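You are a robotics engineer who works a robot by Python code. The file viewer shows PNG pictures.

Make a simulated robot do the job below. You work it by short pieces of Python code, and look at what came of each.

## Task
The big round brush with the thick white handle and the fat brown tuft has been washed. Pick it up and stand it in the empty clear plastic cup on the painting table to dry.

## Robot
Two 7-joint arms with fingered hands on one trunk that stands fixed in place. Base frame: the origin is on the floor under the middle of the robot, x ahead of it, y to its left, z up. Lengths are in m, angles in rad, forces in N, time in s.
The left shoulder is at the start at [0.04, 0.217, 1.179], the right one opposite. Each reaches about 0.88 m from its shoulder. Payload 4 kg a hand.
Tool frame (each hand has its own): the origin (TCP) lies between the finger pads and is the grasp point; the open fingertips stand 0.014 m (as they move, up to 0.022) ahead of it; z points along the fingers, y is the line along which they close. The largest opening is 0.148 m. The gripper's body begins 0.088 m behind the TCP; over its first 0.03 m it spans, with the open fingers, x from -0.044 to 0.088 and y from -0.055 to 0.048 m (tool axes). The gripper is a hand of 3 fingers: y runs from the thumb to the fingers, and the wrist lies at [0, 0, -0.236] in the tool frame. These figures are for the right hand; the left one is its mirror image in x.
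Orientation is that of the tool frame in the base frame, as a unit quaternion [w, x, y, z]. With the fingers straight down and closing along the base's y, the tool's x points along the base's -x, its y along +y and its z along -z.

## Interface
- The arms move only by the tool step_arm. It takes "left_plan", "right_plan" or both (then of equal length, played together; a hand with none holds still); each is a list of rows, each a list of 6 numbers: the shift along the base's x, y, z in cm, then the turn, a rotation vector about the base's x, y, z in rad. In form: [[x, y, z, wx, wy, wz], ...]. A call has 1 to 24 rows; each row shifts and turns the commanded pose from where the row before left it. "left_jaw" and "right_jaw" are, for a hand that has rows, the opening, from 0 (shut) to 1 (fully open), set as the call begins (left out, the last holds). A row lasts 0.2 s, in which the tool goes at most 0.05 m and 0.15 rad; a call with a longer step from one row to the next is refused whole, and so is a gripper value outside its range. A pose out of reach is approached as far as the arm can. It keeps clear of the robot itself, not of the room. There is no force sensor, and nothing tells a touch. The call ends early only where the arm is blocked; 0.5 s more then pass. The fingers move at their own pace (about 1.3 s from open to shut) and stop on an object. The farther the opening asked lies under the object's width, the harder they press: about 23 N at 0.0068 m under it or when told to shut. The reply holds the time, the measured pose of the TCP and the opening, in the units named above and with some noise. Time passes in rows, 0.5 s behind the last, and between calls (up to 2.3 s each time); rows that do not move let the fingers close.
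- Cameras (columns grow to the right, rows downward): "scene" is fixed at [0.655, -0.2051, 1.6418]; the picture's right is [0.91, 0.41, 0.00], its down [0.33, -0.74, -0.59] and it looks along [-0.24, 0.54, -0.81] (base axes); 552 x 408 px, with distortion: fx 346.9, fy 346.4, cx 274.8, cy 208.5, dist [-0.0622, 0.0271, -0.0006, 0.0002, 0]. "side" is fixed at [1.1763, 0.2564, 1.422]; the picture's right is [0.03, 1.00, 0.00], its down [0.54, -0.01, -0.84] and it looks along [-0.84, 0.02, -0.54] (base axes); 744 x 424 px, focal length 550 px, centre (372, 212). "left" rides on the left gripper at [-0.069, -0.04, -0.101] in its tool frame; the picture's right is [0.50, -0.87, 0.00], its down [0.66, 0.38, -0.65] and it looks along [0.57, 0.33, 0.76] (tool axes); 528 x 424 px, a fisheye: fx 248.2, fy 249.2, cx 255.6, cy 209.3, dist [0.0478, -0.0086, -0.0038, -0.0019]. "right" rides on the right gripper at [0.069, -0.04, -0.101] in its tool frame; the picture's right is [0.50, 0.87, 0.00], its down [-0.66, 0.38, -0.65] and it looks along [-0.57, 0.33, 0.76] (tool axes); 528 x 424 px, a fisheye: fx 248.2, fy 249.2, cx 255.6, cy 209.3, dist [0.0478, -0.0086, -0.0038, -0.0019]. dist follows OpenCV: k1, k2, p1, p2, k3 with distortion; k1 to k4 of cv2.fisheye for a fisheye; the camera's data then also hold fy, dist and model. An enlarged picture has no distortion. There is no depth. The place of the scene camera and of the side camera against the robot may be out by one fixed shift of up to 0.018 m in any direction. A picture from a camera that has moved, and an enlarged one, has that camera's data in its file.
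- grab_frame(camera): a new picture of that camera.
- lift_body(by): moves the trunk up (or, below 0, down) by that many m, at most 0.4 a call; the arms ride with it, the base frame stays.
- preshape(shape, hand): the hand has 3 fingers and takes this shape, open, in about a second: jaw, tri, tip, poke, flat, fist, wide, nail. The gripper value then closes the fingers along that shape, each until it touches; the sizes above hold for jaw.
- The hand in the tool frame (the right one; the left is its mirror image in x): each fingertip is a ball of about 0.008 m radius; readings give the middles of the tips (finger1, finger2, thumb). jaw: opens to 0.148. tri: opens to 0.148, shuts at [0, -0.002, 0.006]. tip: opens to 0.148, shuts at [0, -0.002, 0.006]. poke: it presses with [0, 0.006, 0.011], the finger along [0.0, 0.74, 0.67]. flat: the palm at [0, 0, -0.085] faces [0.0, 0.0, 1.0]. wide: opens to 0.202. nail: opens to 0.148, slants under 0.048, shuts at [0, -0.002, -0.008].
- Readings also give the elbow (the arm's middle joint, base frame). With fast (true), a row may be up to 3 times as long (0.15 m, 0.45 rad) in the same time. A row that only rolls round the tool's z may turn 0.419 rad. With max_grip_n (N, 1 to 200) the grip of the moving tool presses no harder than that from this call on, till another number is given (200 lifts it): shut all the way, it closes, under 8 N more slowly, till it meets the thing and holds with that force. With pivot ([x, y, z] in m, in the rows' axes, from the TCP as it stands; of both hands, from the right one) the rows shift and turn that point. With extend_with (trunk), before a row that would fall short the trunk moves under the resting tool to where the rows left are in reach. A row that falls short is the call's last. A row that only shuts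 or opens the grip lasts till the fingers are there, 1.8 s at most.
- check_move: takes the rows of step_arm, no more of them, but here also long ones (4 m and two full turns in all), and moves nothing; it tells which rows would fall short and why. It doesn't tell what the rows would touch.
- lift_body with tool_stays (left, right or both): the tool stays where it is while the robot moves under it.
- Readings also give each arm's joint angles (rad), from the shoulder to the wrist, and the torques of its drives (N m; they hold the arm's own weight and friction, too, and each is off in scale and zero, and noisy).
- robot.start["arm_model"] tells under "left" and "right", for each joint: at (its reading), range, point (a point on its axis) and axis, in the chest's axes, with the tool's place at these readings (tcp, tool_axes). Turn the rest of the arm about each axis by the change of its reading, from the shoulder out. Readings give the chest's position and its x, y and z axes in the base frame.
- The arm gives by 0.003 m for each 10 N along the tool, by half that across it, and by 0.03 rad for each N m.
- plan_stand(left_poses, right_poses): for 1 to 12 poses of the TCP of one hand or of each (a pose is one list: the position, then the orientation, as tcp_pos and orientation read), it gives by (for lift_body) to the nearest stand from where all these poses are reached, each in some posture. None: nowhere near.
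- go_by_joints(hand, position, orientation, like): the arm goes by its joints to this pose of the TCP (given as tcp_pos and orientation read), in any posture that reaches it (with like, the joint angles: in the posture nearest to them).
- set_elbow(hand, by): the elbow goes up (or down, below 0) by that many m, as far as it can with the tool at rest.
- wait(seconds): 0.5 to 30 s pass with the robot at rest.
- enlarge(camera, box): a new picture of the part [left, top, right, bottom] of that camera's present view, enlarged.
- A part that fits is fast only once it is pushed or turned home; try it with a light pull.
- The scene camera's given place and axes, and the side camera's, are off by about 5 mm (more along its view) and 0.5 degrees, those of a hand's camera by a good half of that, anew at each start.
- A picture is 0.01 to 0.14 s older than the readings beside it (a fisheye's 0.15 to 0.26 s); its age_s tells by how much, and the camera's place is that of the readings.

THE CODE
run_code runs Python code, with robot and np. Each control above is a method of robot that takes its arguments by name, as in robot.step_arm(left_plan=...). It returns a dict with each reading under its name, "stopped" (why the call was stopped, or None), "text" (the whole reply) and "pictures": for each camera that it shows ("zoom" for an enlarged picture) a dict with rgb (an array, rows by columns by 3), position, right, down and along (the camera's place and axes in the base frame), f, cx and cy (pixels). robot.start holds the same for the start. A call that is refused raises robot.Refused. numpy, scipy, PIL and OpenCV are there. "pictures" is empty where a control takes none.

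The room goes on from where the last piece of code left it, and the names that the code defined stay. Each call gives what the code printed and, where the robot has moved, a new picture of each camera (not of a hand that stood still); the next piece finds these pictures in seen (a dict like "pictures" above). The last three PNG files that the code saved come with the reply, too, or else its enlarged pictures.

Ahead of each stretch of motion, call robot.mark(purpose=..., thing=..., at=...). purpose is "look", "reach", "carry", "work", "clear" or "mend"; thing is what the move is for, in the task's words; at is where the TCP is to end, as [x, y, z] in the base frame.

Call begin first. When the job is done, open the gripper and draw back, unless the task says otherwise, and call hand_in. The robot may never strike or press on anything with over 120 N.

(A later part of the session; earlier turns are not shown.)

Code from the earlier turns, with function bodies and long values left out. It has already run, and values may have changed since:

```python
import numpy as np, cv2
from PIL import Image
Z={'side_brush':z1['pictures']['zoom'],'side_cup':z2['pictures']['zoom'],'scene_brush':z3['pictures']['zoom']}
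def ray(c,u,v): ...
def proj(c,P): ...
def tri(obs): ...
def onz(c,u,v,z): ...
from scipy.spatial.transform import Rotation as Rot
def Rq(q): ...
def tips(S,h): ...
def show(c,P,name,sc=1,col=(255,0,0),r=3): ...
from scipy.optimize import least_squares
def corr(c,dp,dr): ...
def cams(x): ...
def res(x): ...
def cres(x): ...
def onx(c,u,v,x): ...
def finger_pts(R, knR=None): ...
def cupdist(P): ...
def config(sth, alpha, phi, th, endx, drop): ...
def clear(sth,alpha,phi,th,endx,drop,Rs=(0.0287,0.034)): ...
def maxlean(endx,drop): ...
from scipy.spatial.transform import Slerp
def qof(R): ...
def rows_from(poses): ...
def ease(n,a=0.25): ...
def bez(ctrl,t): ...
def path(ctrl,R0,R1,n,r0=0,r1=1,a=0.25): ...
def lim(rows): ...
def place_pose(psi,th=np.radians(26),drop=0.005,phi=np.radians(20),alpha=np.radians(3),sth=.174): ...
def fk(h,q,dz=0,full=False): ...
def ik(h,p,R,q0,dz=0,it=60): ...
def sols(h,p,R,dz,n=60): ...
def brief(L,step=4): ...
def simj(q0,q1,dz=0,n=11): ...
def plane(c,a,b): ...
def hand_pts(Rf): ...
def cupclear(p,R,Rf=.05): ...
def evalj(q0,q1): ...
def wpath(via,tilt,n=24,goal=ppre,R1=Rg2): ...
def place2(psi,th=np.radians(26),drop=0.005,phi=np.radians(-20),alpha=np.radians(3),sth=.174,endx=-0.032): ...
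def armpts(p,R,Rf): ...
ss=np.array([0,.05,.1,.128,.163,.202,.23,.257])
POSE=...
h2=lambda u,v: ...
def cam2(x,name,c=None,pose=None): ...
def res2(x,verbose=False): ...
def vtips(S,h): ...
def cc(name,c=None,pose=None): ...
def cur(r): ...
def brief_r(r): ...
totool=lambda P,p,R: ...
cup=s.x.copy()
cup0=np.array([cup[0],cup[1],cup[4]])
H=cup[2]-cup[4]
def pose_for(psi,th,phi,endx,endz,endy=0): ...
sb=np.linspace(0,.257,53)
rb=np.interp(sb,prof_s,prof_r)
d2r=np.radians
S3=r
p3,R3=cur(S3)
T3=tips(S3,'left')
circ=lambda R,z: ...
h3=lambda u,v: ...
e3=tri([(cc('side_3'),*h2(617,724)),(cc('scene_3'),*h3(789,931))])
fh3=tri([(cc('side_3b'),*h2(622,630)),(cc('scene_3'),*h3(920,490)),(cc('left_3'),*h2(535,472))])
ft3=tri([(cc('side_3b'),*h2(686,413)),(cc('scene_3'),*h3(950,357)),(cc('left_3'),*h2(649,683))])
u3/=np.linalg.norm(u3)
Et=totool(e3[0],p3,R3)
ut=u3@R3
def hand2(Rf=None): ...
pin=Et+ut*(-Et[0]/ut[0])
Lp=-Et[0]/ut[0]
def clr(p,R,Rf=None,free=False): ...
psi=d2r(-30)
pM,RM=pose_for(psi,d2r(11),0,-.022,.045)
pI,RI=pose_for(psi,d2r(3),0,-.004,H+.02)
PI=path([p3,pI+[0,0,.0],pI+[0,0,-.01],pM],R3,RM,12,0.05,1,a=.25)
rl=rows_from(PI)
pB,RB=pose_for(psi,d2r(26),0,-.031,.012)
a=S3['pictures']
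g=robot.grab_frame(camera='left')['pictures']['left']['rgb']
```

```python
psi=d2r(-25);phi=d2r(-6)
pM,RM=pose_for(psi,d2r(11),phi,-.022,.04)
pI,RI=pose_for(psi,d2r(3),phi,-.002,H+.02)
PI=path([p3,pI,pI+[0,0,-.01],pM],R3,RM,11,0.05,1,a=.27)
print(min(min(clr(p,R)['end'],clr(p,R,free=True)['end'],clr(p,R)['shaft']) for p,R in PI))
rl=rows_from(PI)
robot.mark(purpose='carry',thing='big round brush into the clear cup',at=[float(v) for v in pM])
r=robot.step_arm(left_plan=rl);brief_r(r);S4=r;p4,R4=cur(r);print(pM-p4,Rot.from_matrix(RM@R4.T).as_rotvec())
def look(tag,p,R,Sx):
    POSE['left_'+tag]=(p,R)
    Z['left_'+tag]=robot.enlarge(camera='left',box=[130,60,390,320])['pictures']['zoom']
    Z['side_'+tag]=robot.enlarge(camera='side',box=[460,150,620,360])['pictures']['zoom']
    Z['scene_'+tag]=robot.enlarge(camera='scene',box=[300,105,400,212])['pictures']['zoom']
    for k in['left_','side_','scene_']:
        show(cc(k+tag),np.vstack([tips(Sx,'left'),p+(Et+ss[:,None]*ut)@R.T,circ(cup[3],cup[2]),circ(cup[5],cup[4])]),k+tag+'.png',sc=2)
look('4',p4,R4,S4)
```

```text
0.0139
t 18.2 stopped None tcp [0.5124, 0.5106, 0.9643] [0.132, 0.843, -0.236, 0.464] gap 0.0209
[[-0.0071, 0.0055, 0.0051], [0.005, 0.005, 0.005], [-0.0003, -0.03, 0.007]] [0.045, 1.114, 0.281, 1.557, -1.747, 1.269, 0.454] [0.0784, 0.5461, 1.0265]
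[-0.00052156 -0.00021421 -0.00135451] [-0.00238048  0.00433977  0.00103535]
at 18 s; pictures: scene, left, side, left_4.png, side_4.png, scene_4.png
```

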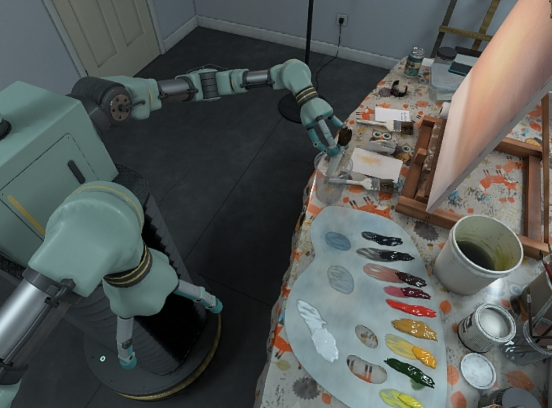

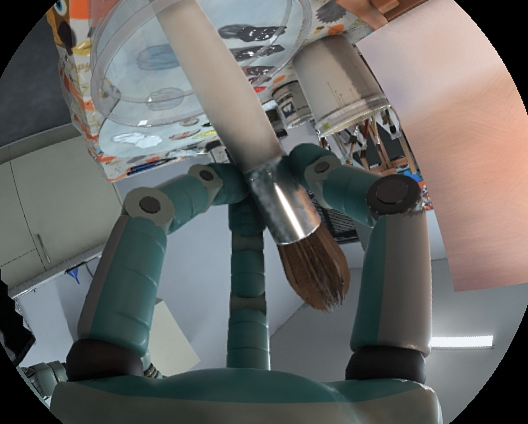

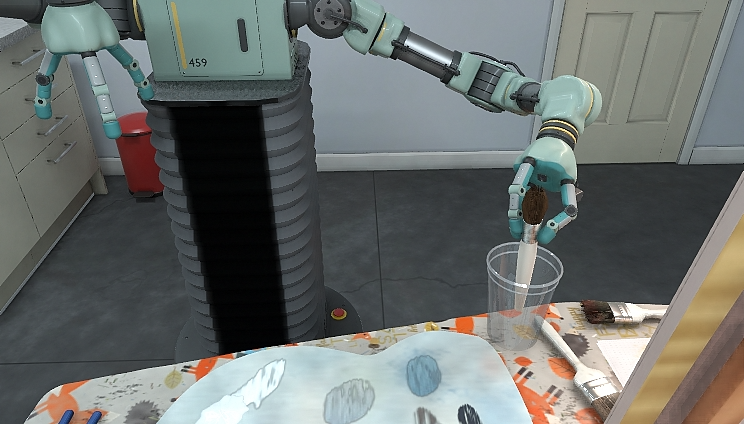

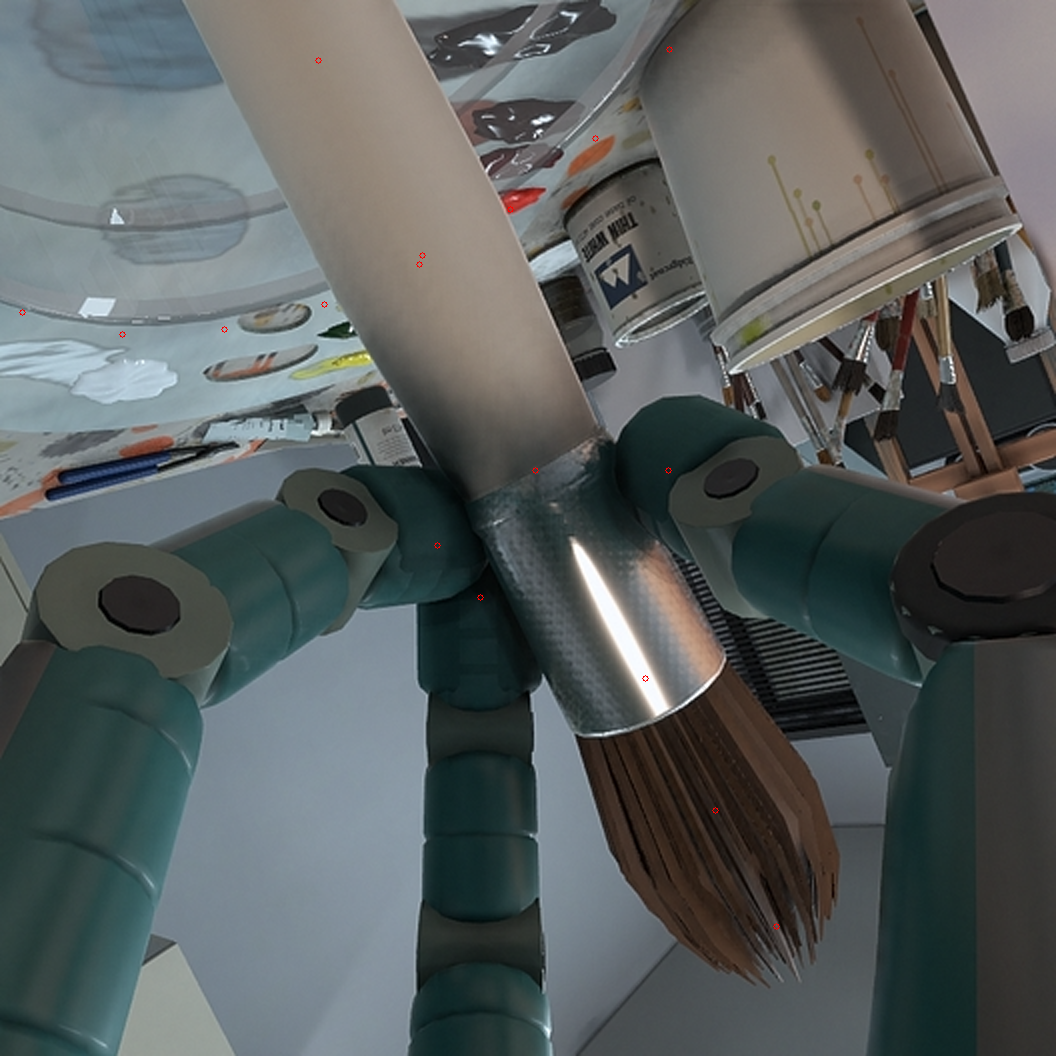

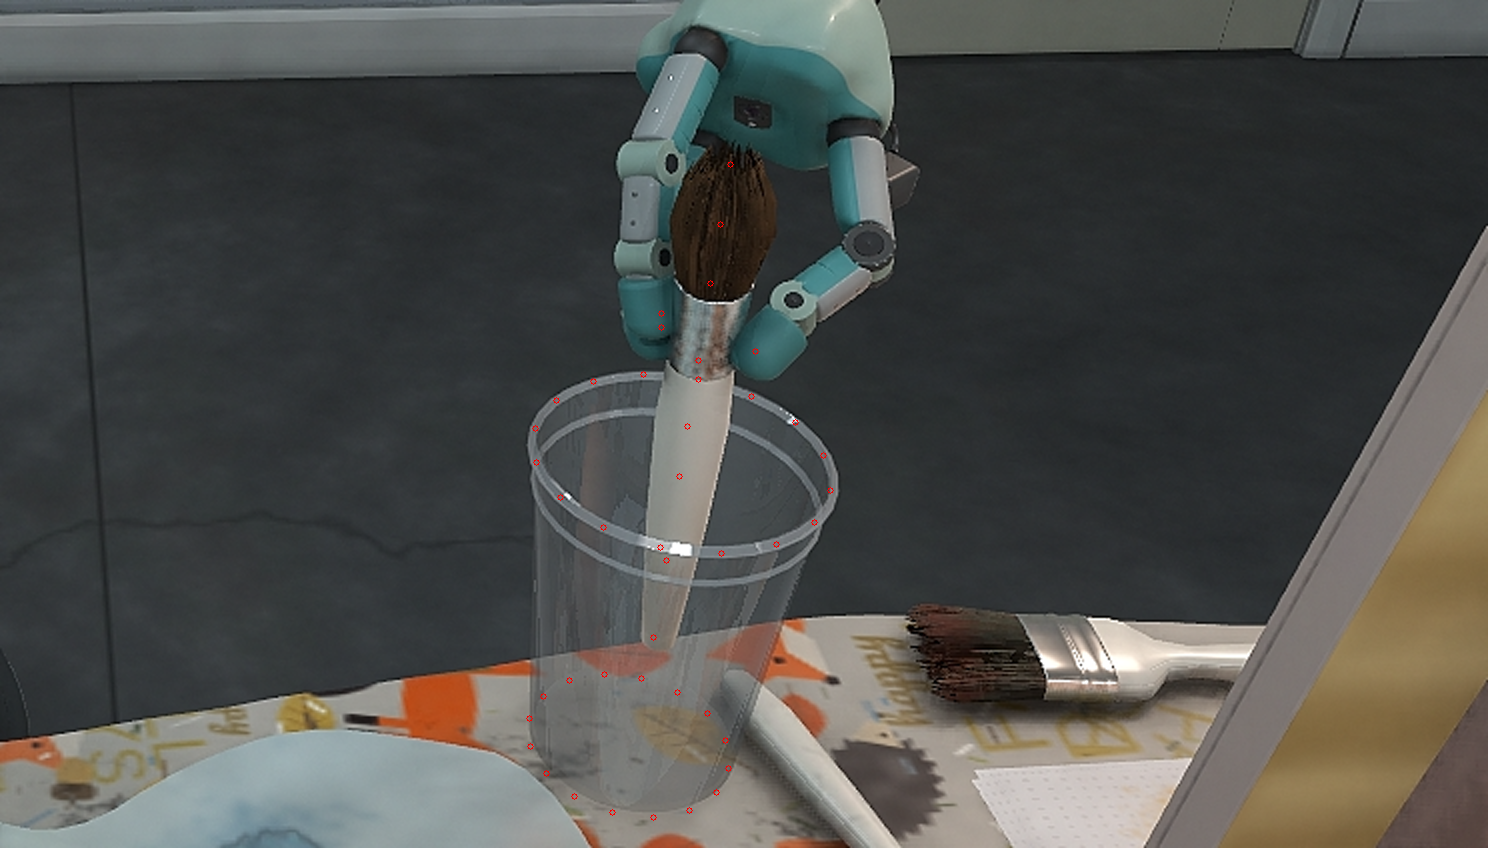

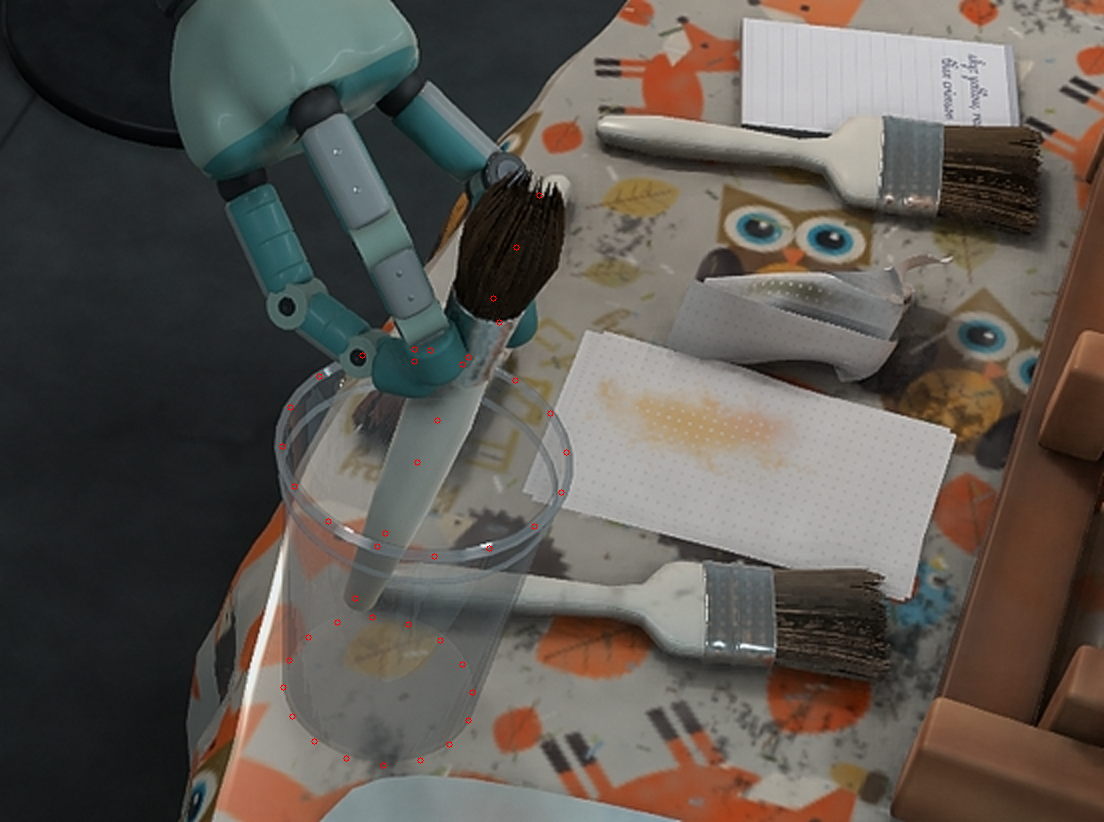

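```python
e4=tri([(cc('side_4'),*h2(657,637)),(cc('scene_4'),*h2(360,598))])
ft4=tri([(cc('side_4'),*h2(715,286)),(cc('scene_4'),*h2(487,304))])
for a in(e4,ft4): print(a,totool(a[0],p4,R4).round(4))
print('model',Et.round(4),(Et+.202*ut).round(4))
Z['left_4r']=robot.enlarge(camera='left',box=[70,0,330,150])['pictures']['zoom'];POSE['left_4r']=(p4,R4)
circ2=lambda R,z:np.array([[cup[0]+R*np.cos(a),cup[1]+R*np.sin(a),z] for a in np.linspace(0,2*np.pi,49)[:-1]])
show(cc('left_4r'),circ2(cup[3],cup[2]),'lr.png',sc=2)
for uv in((10,290),(97,308),(180,308),(260,297),(560,150),(620,75)):
    o=[]
    for z in(cup[2],cup[2]-.002,cup[2]-.004):
        P=onz(cc('left_4'),*h2(*uv),z);o.append(round(float(np.hypot(*(P[:2]-cup[:2]))),4))
    print(uv,o,np.degrees(np.arctan2(P[1]-cup[1],P[0]-cup[0])).round())
```

```text
(array([0.5001, 0.5298, 0.7925]), [array([ 0.0002, -0.0004, -0.0003]), array([-0.0002,  0.0004,  0.0003])]) [-0.1562 -0.0106  0.0744]
(array([0.5304, 0.5144, 0.9859]), [array([ 0.0003, -0.0008, -0.0009]), array([-0.0003,  0.0008,  0.0009])]) [ 0.0254 -0.0125 -0.0002]
model [-0.1578 -0.0093  0.074 ] [ 0.0301 -0.012   0.    ]
(10, 290) [0.0525, 0.0539, 0.0556] -134.0
(97, 308) [0.049, 0.0515, 0.0543] -116.0
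(180, 308) [0.046, 0.0495, 0.0533] -99.0
(260, 297) [0.0443, 0.0488, 0.0533] -80.0
(560, 150) [0.0486, 0.0531, 0.0576] -9.0
(620, 75) [0.0474, 0.0507, 0.0542] 11.0
at 18 s; pictures: lr.png
```

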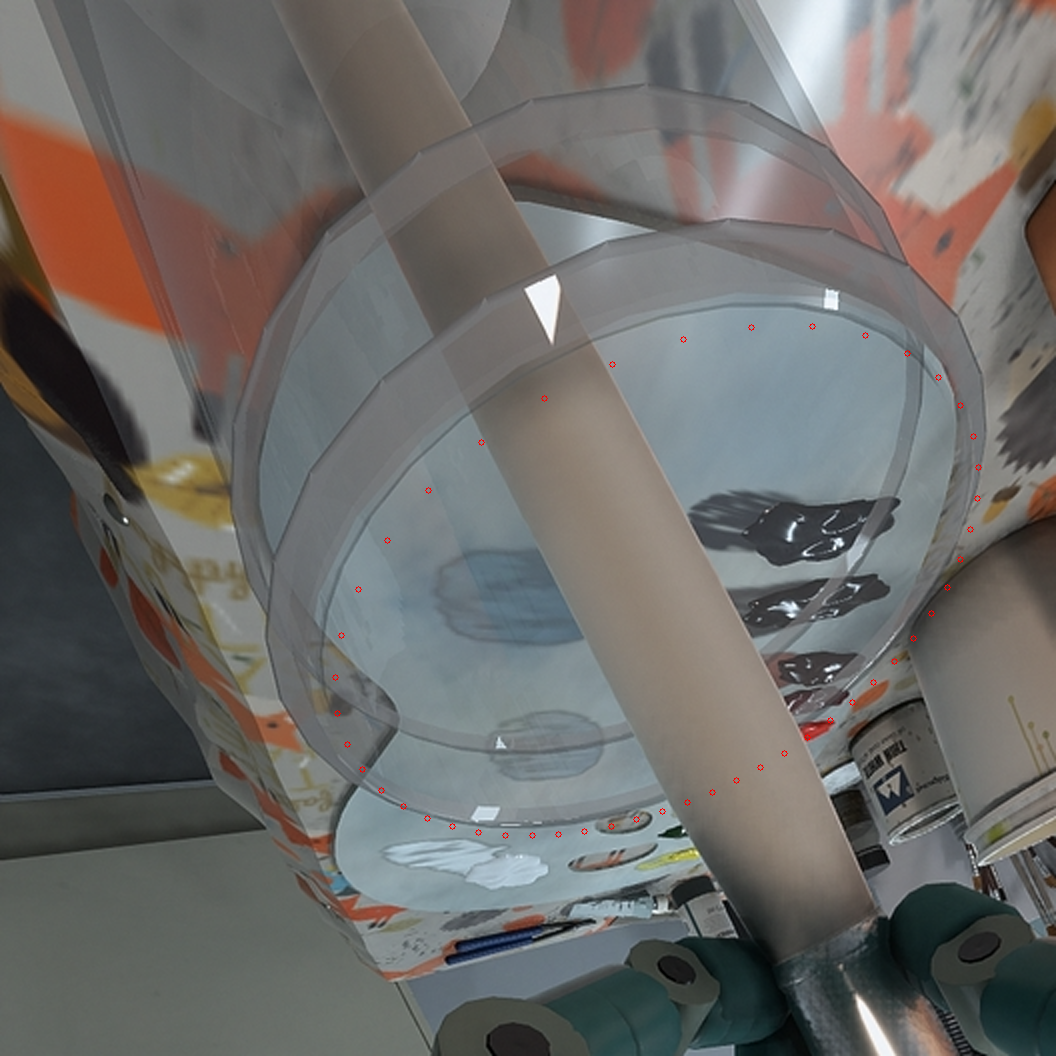

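```python
ro=[(300,620),(345,490),(420,400),(545,310),(680,268),(830,265),(920,305),(968,420),(955,530),(870,655),(820,708),(650,798),(560,817),(485,814),(400,790),(325,725)]
def rres(x,c=None):
    return np.array([np.hypot(*(onz(cc('left_4r'),*h2(u,v),x[2])[:2]-x[:2]))-0.055 for u,v in ro])
sr=least_squares(rres,cup[:3]);print(sr.x.round(4),sr.fun.std(),cup.round(4))
print('brush in hand cam', proj(cc('left_4r'),p4+(Et+np.array([.04,.06,.1,.128])[:,None]*ut)@R4.T)*2)
for th,ex_,ez in((25,-.029,.013),(26,-.030,.013),(26.5,-.030,.012),(27,-.031,.012)):
    pp=pose_for(psi,d2r(th),phi,ex_,ez);print(th,clr(*pp),clr(*pp,.037)['f'])
```

```text
[0.5148 0.5214 0.8959] 0.0006292648774133474 [0.517  0.5194 0.8992 0.055  0.75   0.0409]
brush in hand cam [[447.28514629 223.29257281]
 [524.03193466 368.51608496]
 [657.49575794 621.06196436]
 [737.89681609 773.20024002]]
25 {'f': [0.0184, 0.0149, 0.0114], 'body': 0.038, 'end': 0.0046, 'shaft': 0.0039, 'E': [-0.026, 0.012, 0.013]} [0.0347, 0.0093, 0.0103]
26 {'f': [0.0167, 0.0131, 0.0097], 'body': 0.038, 'end': 0.0036, 'shaft': 0.0021, 'E': [-0.027, 0.013, 0.013]} [0.0337, 0.0099, 0.0087]
26.5 {'f': [0.0147, 0.0112, 0.0077], 'body': 0.037, 'end': 0.0035, 'shaft': 0.0004, 'E': [-0.027, 0.013, 0.012]} [0.0324, 0.0095, 0.0069]
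27 {'f': [0.014, 0.0107, 0.007], 'body': 0.037, 'end': 0.0025, 'shaft': -0.0001, 'E': [-0.028, 0.013, 0.012]} [0.0318, 0.0097, 0.0062]
at 18 s; pictures: none, as the robot has not moved
```

```python
cupF=cup.copy()
cup0=np.array([0.516,0.5204,0.7487])
pB,RB=pose_for(psi,d2r(25.7),phi,-.030,.012)
E4=p4+R4@Et;EB=pB+RB@Et
sl=Slerp([0,1],Rot.from_matrix([R4,RB]));PB=[]
for e in ease(9,.35):
    R=sl(min(e,1)).as_matrix();PB.append((E4+(EB-E4)*e-R@Et,R))
for p,R in PB: print(p.round(3),clr(p,R))
rl=rows_from(PB)
robot.mark(purpose='carry',thing='big round brush into the clear cup',at=[float(v) for v in pB])
r=robot.step_arm(left_plan=rl);brief_r(r);S5=r;p5,R5=cur(r);print(pB-p5,Rot.from_matrix(RB@R5.T).as_rotvec())
look('5',p5,R5,S5)
```

```text
[0.512 0.511 0.964] {'f': [0.0679, 0.0412, 0.0592], 'body': 0.068, 'end': 0.0164, 'shaft': 0.0317, 'E': [-0.018, 0.009, 0.043]}
[0.513 0.51  0.963] {'f': [0.0667, 0.0406, 0.0581], 'body': 0.068, 'end': 0.016, 'shaft': 0.0319, 'E': [-0.018, 0.009, 0.042]}
[0.516 0.509 0.96 ] {'f': [0.0631, 0.0387, 0.0546], 'body': 0.065, 'end': 0.015, 'shaft': 0.0323, 'E': [-0.019, 0.009, 0.039]}
[0.52  0.507 0.955] {'f': [0.0567, 0.0355, 0.0486], 'body': 0.061, 'end': 0.0132, 'shaft': 0.0303, 'E': [-0.02, 0.01, 0.035]}
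[0.525 0.505 0.948] {'f': [0.0481, 0.0317, 0.0404], 'body': 0.056, 'end': 0.011, 'shaft': 0.025, 'E': [-0.022, 0.01, 0.03]}
[0.53  0.502 0.941] {'f': [0.0392, 0.0282, 0.0318], 'body': 0.051, 'end': 0.0088, 'shaft': 0.0191, 'E': [-0.023, 0.011, 0.025]}
[0.536 0.5   0.934] {'f': [0.0299, 0.0251, 0.0228], 'body': 0.046, 'end': 0.0066, 'shaft': 0.0127, 'E': [-0.025, 0.012, 0.019]}
[0.54  0.498 0.928] {'f': [0.0224, 0.0186, 0.0154], 'body': 0.041, 'end': 0.0049, 'shaft': 0.0072, 'E': [-0.026, 0.012, 0.015]}
[0.542 0.497 0.924] {'f': [0.0178, 0.0146, 0.0109], 'body': 0.038, 'end': 0.0039, 'shaft': 0.0037, 'E': [-0.027, 0.013, 0.013]}
[0.543 0.497 0.923] {'f': [0.0163, 0.0133, 0.0094], 'body': 0.037, 'end': 0.0035, 'shaft': 0.0025, 'E': [-0.027, 0.013, 0.012]}
t 20.4 stopped None tcp [0.5445, 0.4966, 0.9249] [0.114, 0.898, -0.242, 0.35] gap 0.0209
[[-0.0071, 0.0055, 0.0051], [0.005, 0.005, 0.005], [-0.0003, -0.03, 0.007]] [0.429, 1.141, -0.175, 1.463, -1.96, 1.384, 0.585] [0.1329, 0.5435, 1.0496]
[-1.73299705e-03 -4.20818277e-05 -2.28008725e-03] [ 0.00152029  0.00299255 -0.0009441 ]
at 20 s; pictures: scene, left, side, left_5.png, side_5.png, scene_5.png
```

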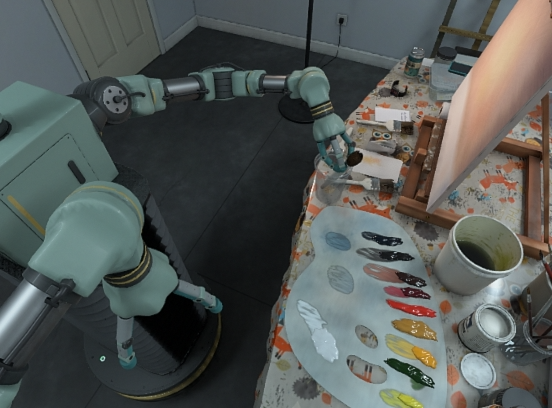

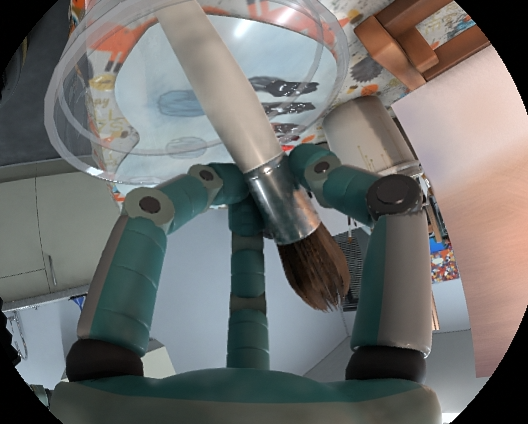

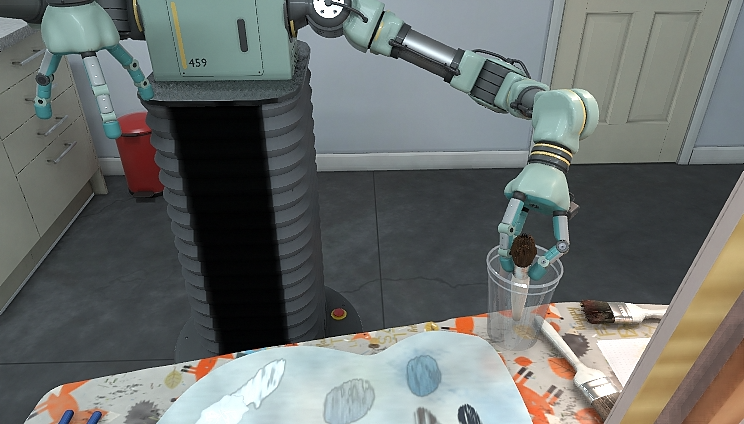

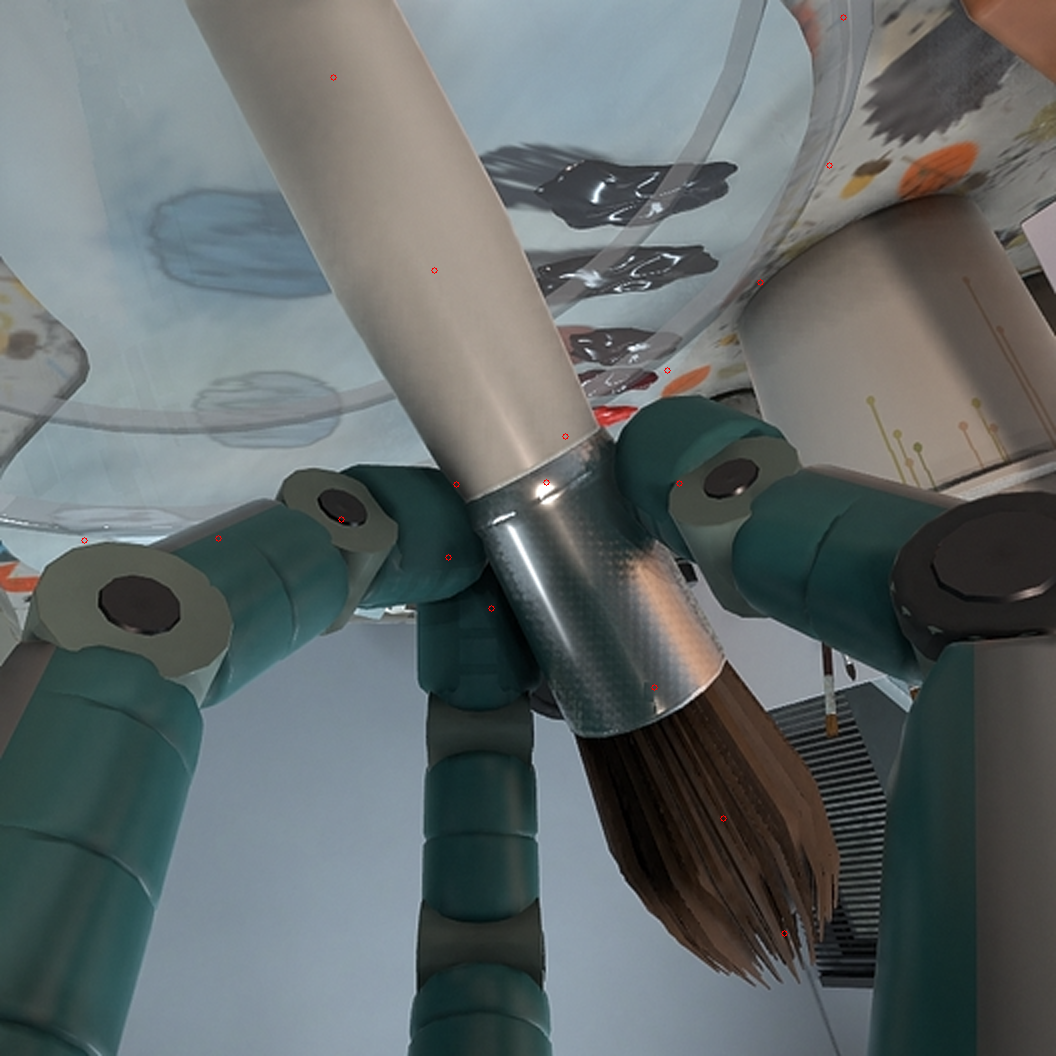

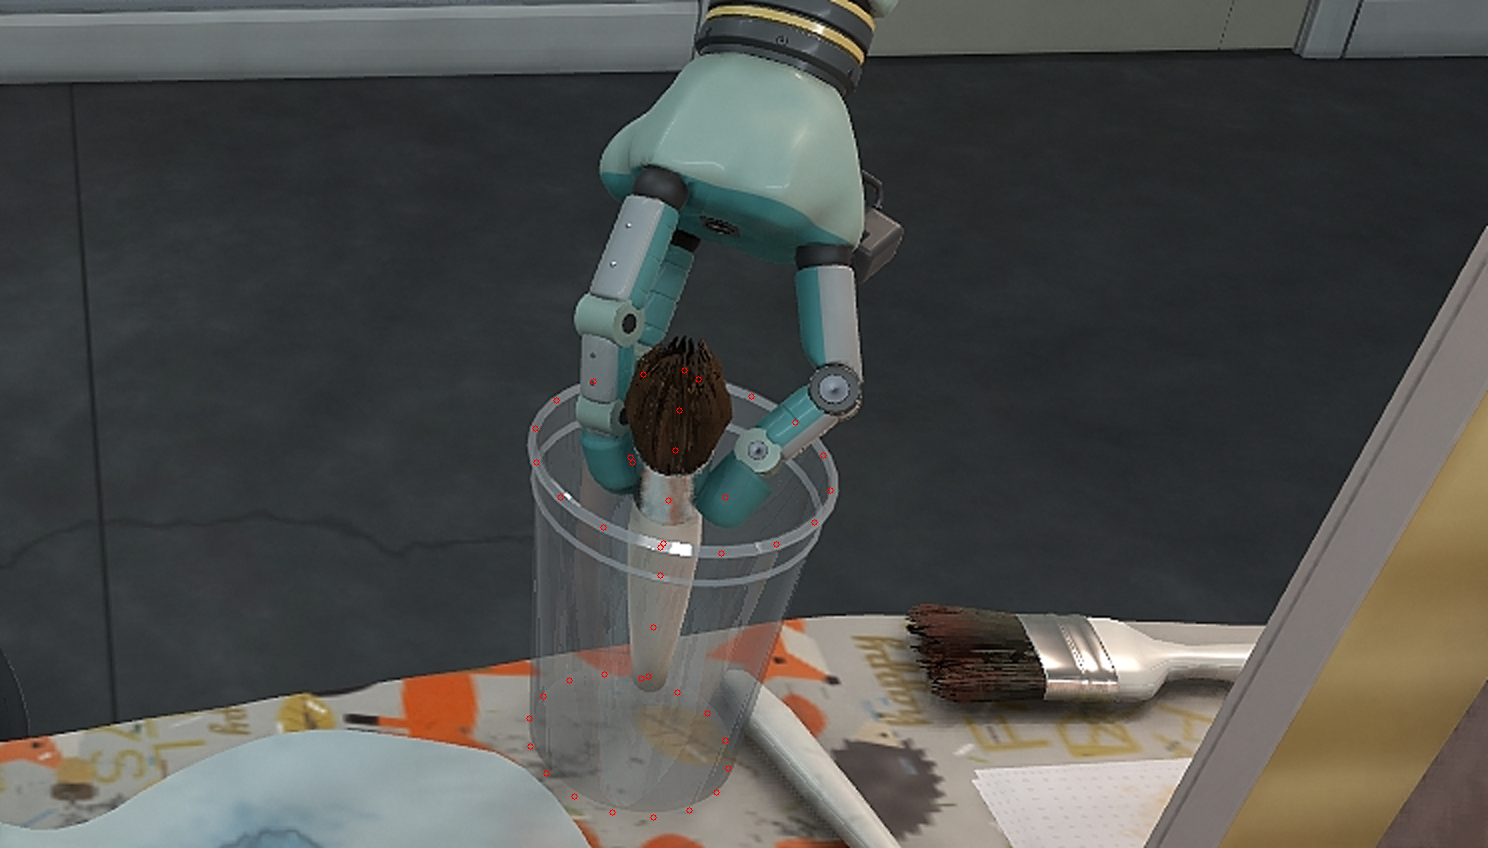

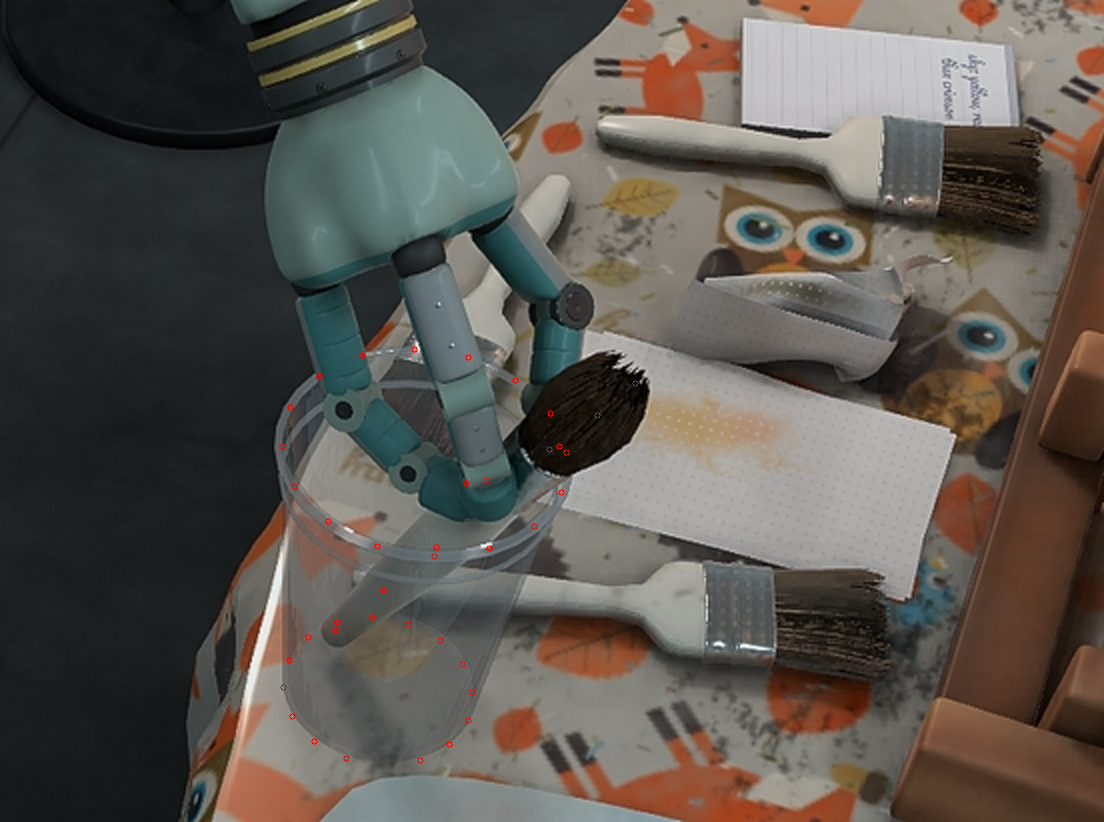

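```python
Z['side_5b']=robot.enlarge(camera='side',box=[480,270,570,360])['pictures']['zoom']
Z['scene_5b']=robot.enlarge(camera='scene',box=[305,155,370,212])['pictures']['zoom']
show(cc('side_5b'),None,'a.png',sc=2);show(cc('scene_5b'),None,'b.png',sc=2)
e5=tri([(cc('side_5'),*h2(649,676)),(cc('scene_5'),*h2(337,631))]);print(e5,p5+R5@Et)
print(clr(p5,R5),clr(p5,R5,.036))
```

```text
(array([0.4921, 0.5328, 0.7632]), [array([ 0.0001, -0.0002, -0.0002]), array([-0.0001,  0.0002,  0.0002])]) [0.4909943  0.53282357 0.762764  ]
{'f': [0.0182, 0.0139, 0.0109], 'body': 0.038, 'end': 0.0058, 'shaft': 0.002, 'E': [-0.025, 0.012, 0.014]} {'f': [0.0347, 0.0117, 0.0103], 'body': 0.038, 'end': 0.0058, 'shaft': 0.002, 'E': [-0.025, 0.012, 0.014]}
at 20 s; pictures: a.png, b.png
```

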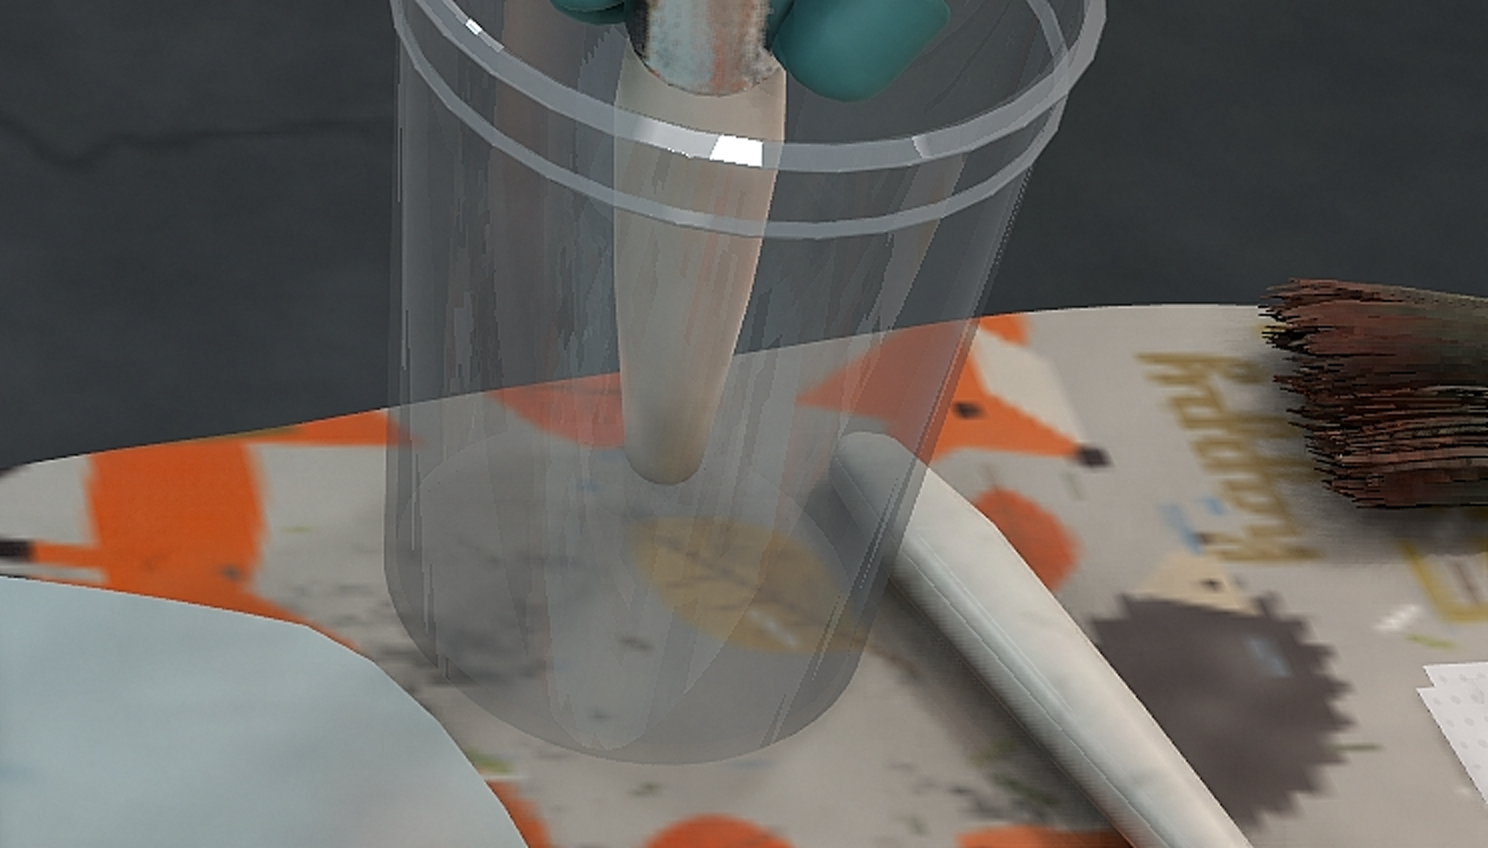

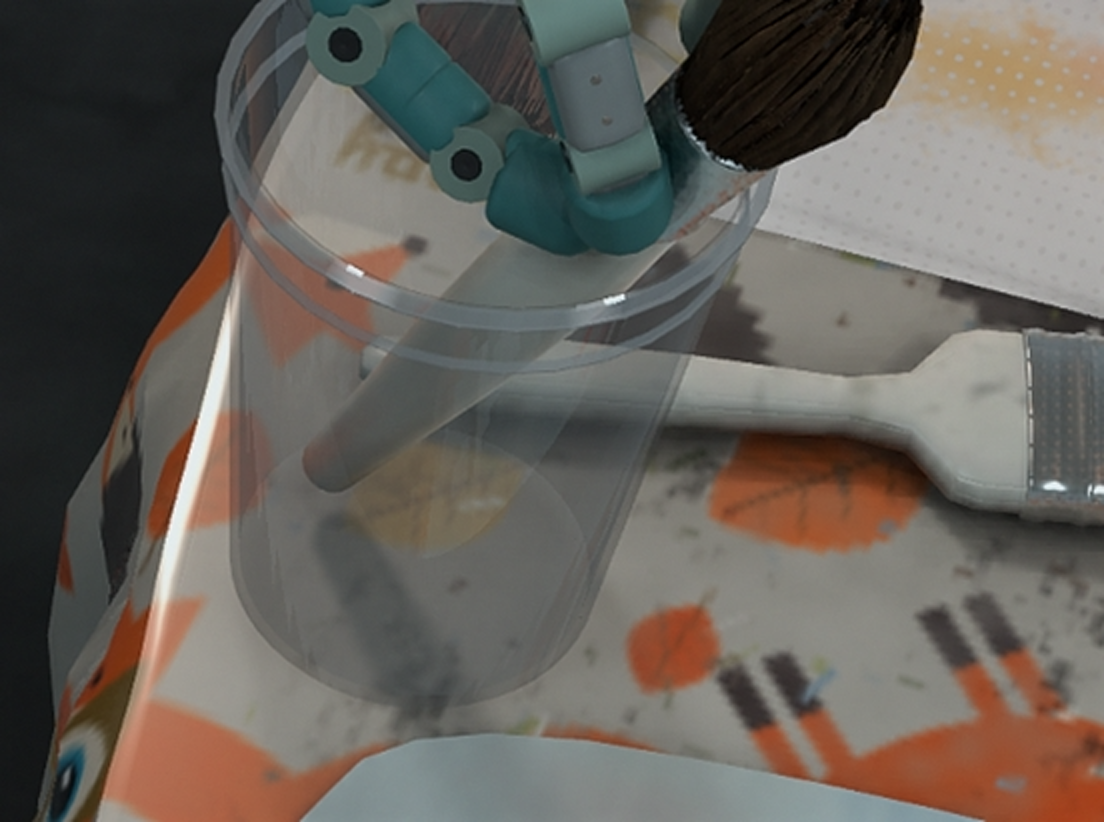

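```python
d=-(R5@ut)*0.005
print(clr(p5+d,R5),clr(p5+d,R5,.036))
robot.mark(purpose='carry',thing='big round brush into the clear cup',at=[float(v) for v in p5+d])
r=robot.step_arm(left_plan=[[*(d*50),0,0,0]]*2);brief_r(r)
robot.mark(purpose='clear',thing='big round brush',at=[float(v) for v in p5+d])
r=robot.step_arm(left_plan=[[0]*6],left_jaw=0.38);brief_r(r);S6=r;p6,R6=cur(r)
look('6',p6,R6,S6)
```

```text
{'f': [0.0145, 0.0127, 0.0074], 'body': 0.036, 'end': 0.0032, 'shaft': 0.0021, 'E': [-0.027, 0.013, 0.01]} {'f': [0.0298, 0.0069, 0.0065], 'body': 0.036, 'end': 0.0032, 'shaft': 0.0021, 'E': [-0.027, 0.013, 0.01]}
t 21.4 stopped None tcp [0.5434, 0.4957, 0.9208] [0.114, 0.898, -0.242, 0.35] gap 0.0209
[[-0.0071, 0.0055, 0.0051], [0.005, 0.005, 0.005], [-0.0003, -0.03, 0.007]] [0.412, 1.141, -0.168, 1.463, -1.951, 1.374, 0.579] [0.1275, 0.5464, 1.048]
t 22.9 stopped None tcp [0.5421, 0.4947, 0.9177] [0.115, 0.898, -0.241, 0.348] gap 0.0566
[[-0.0304, 0.0186, 0.0059], [0.0309, 0.0179, 0.0062], [0.0003, -0.0375, 0.006]] [0.412, 1.14, -0.169, 1.461, -1.951, 1.377, 0.579] [0.128, 0.5425, 1.0491]
at 23 s; pictures: scene, left, side, left_6.png, side_6.png, scene_6.png
```

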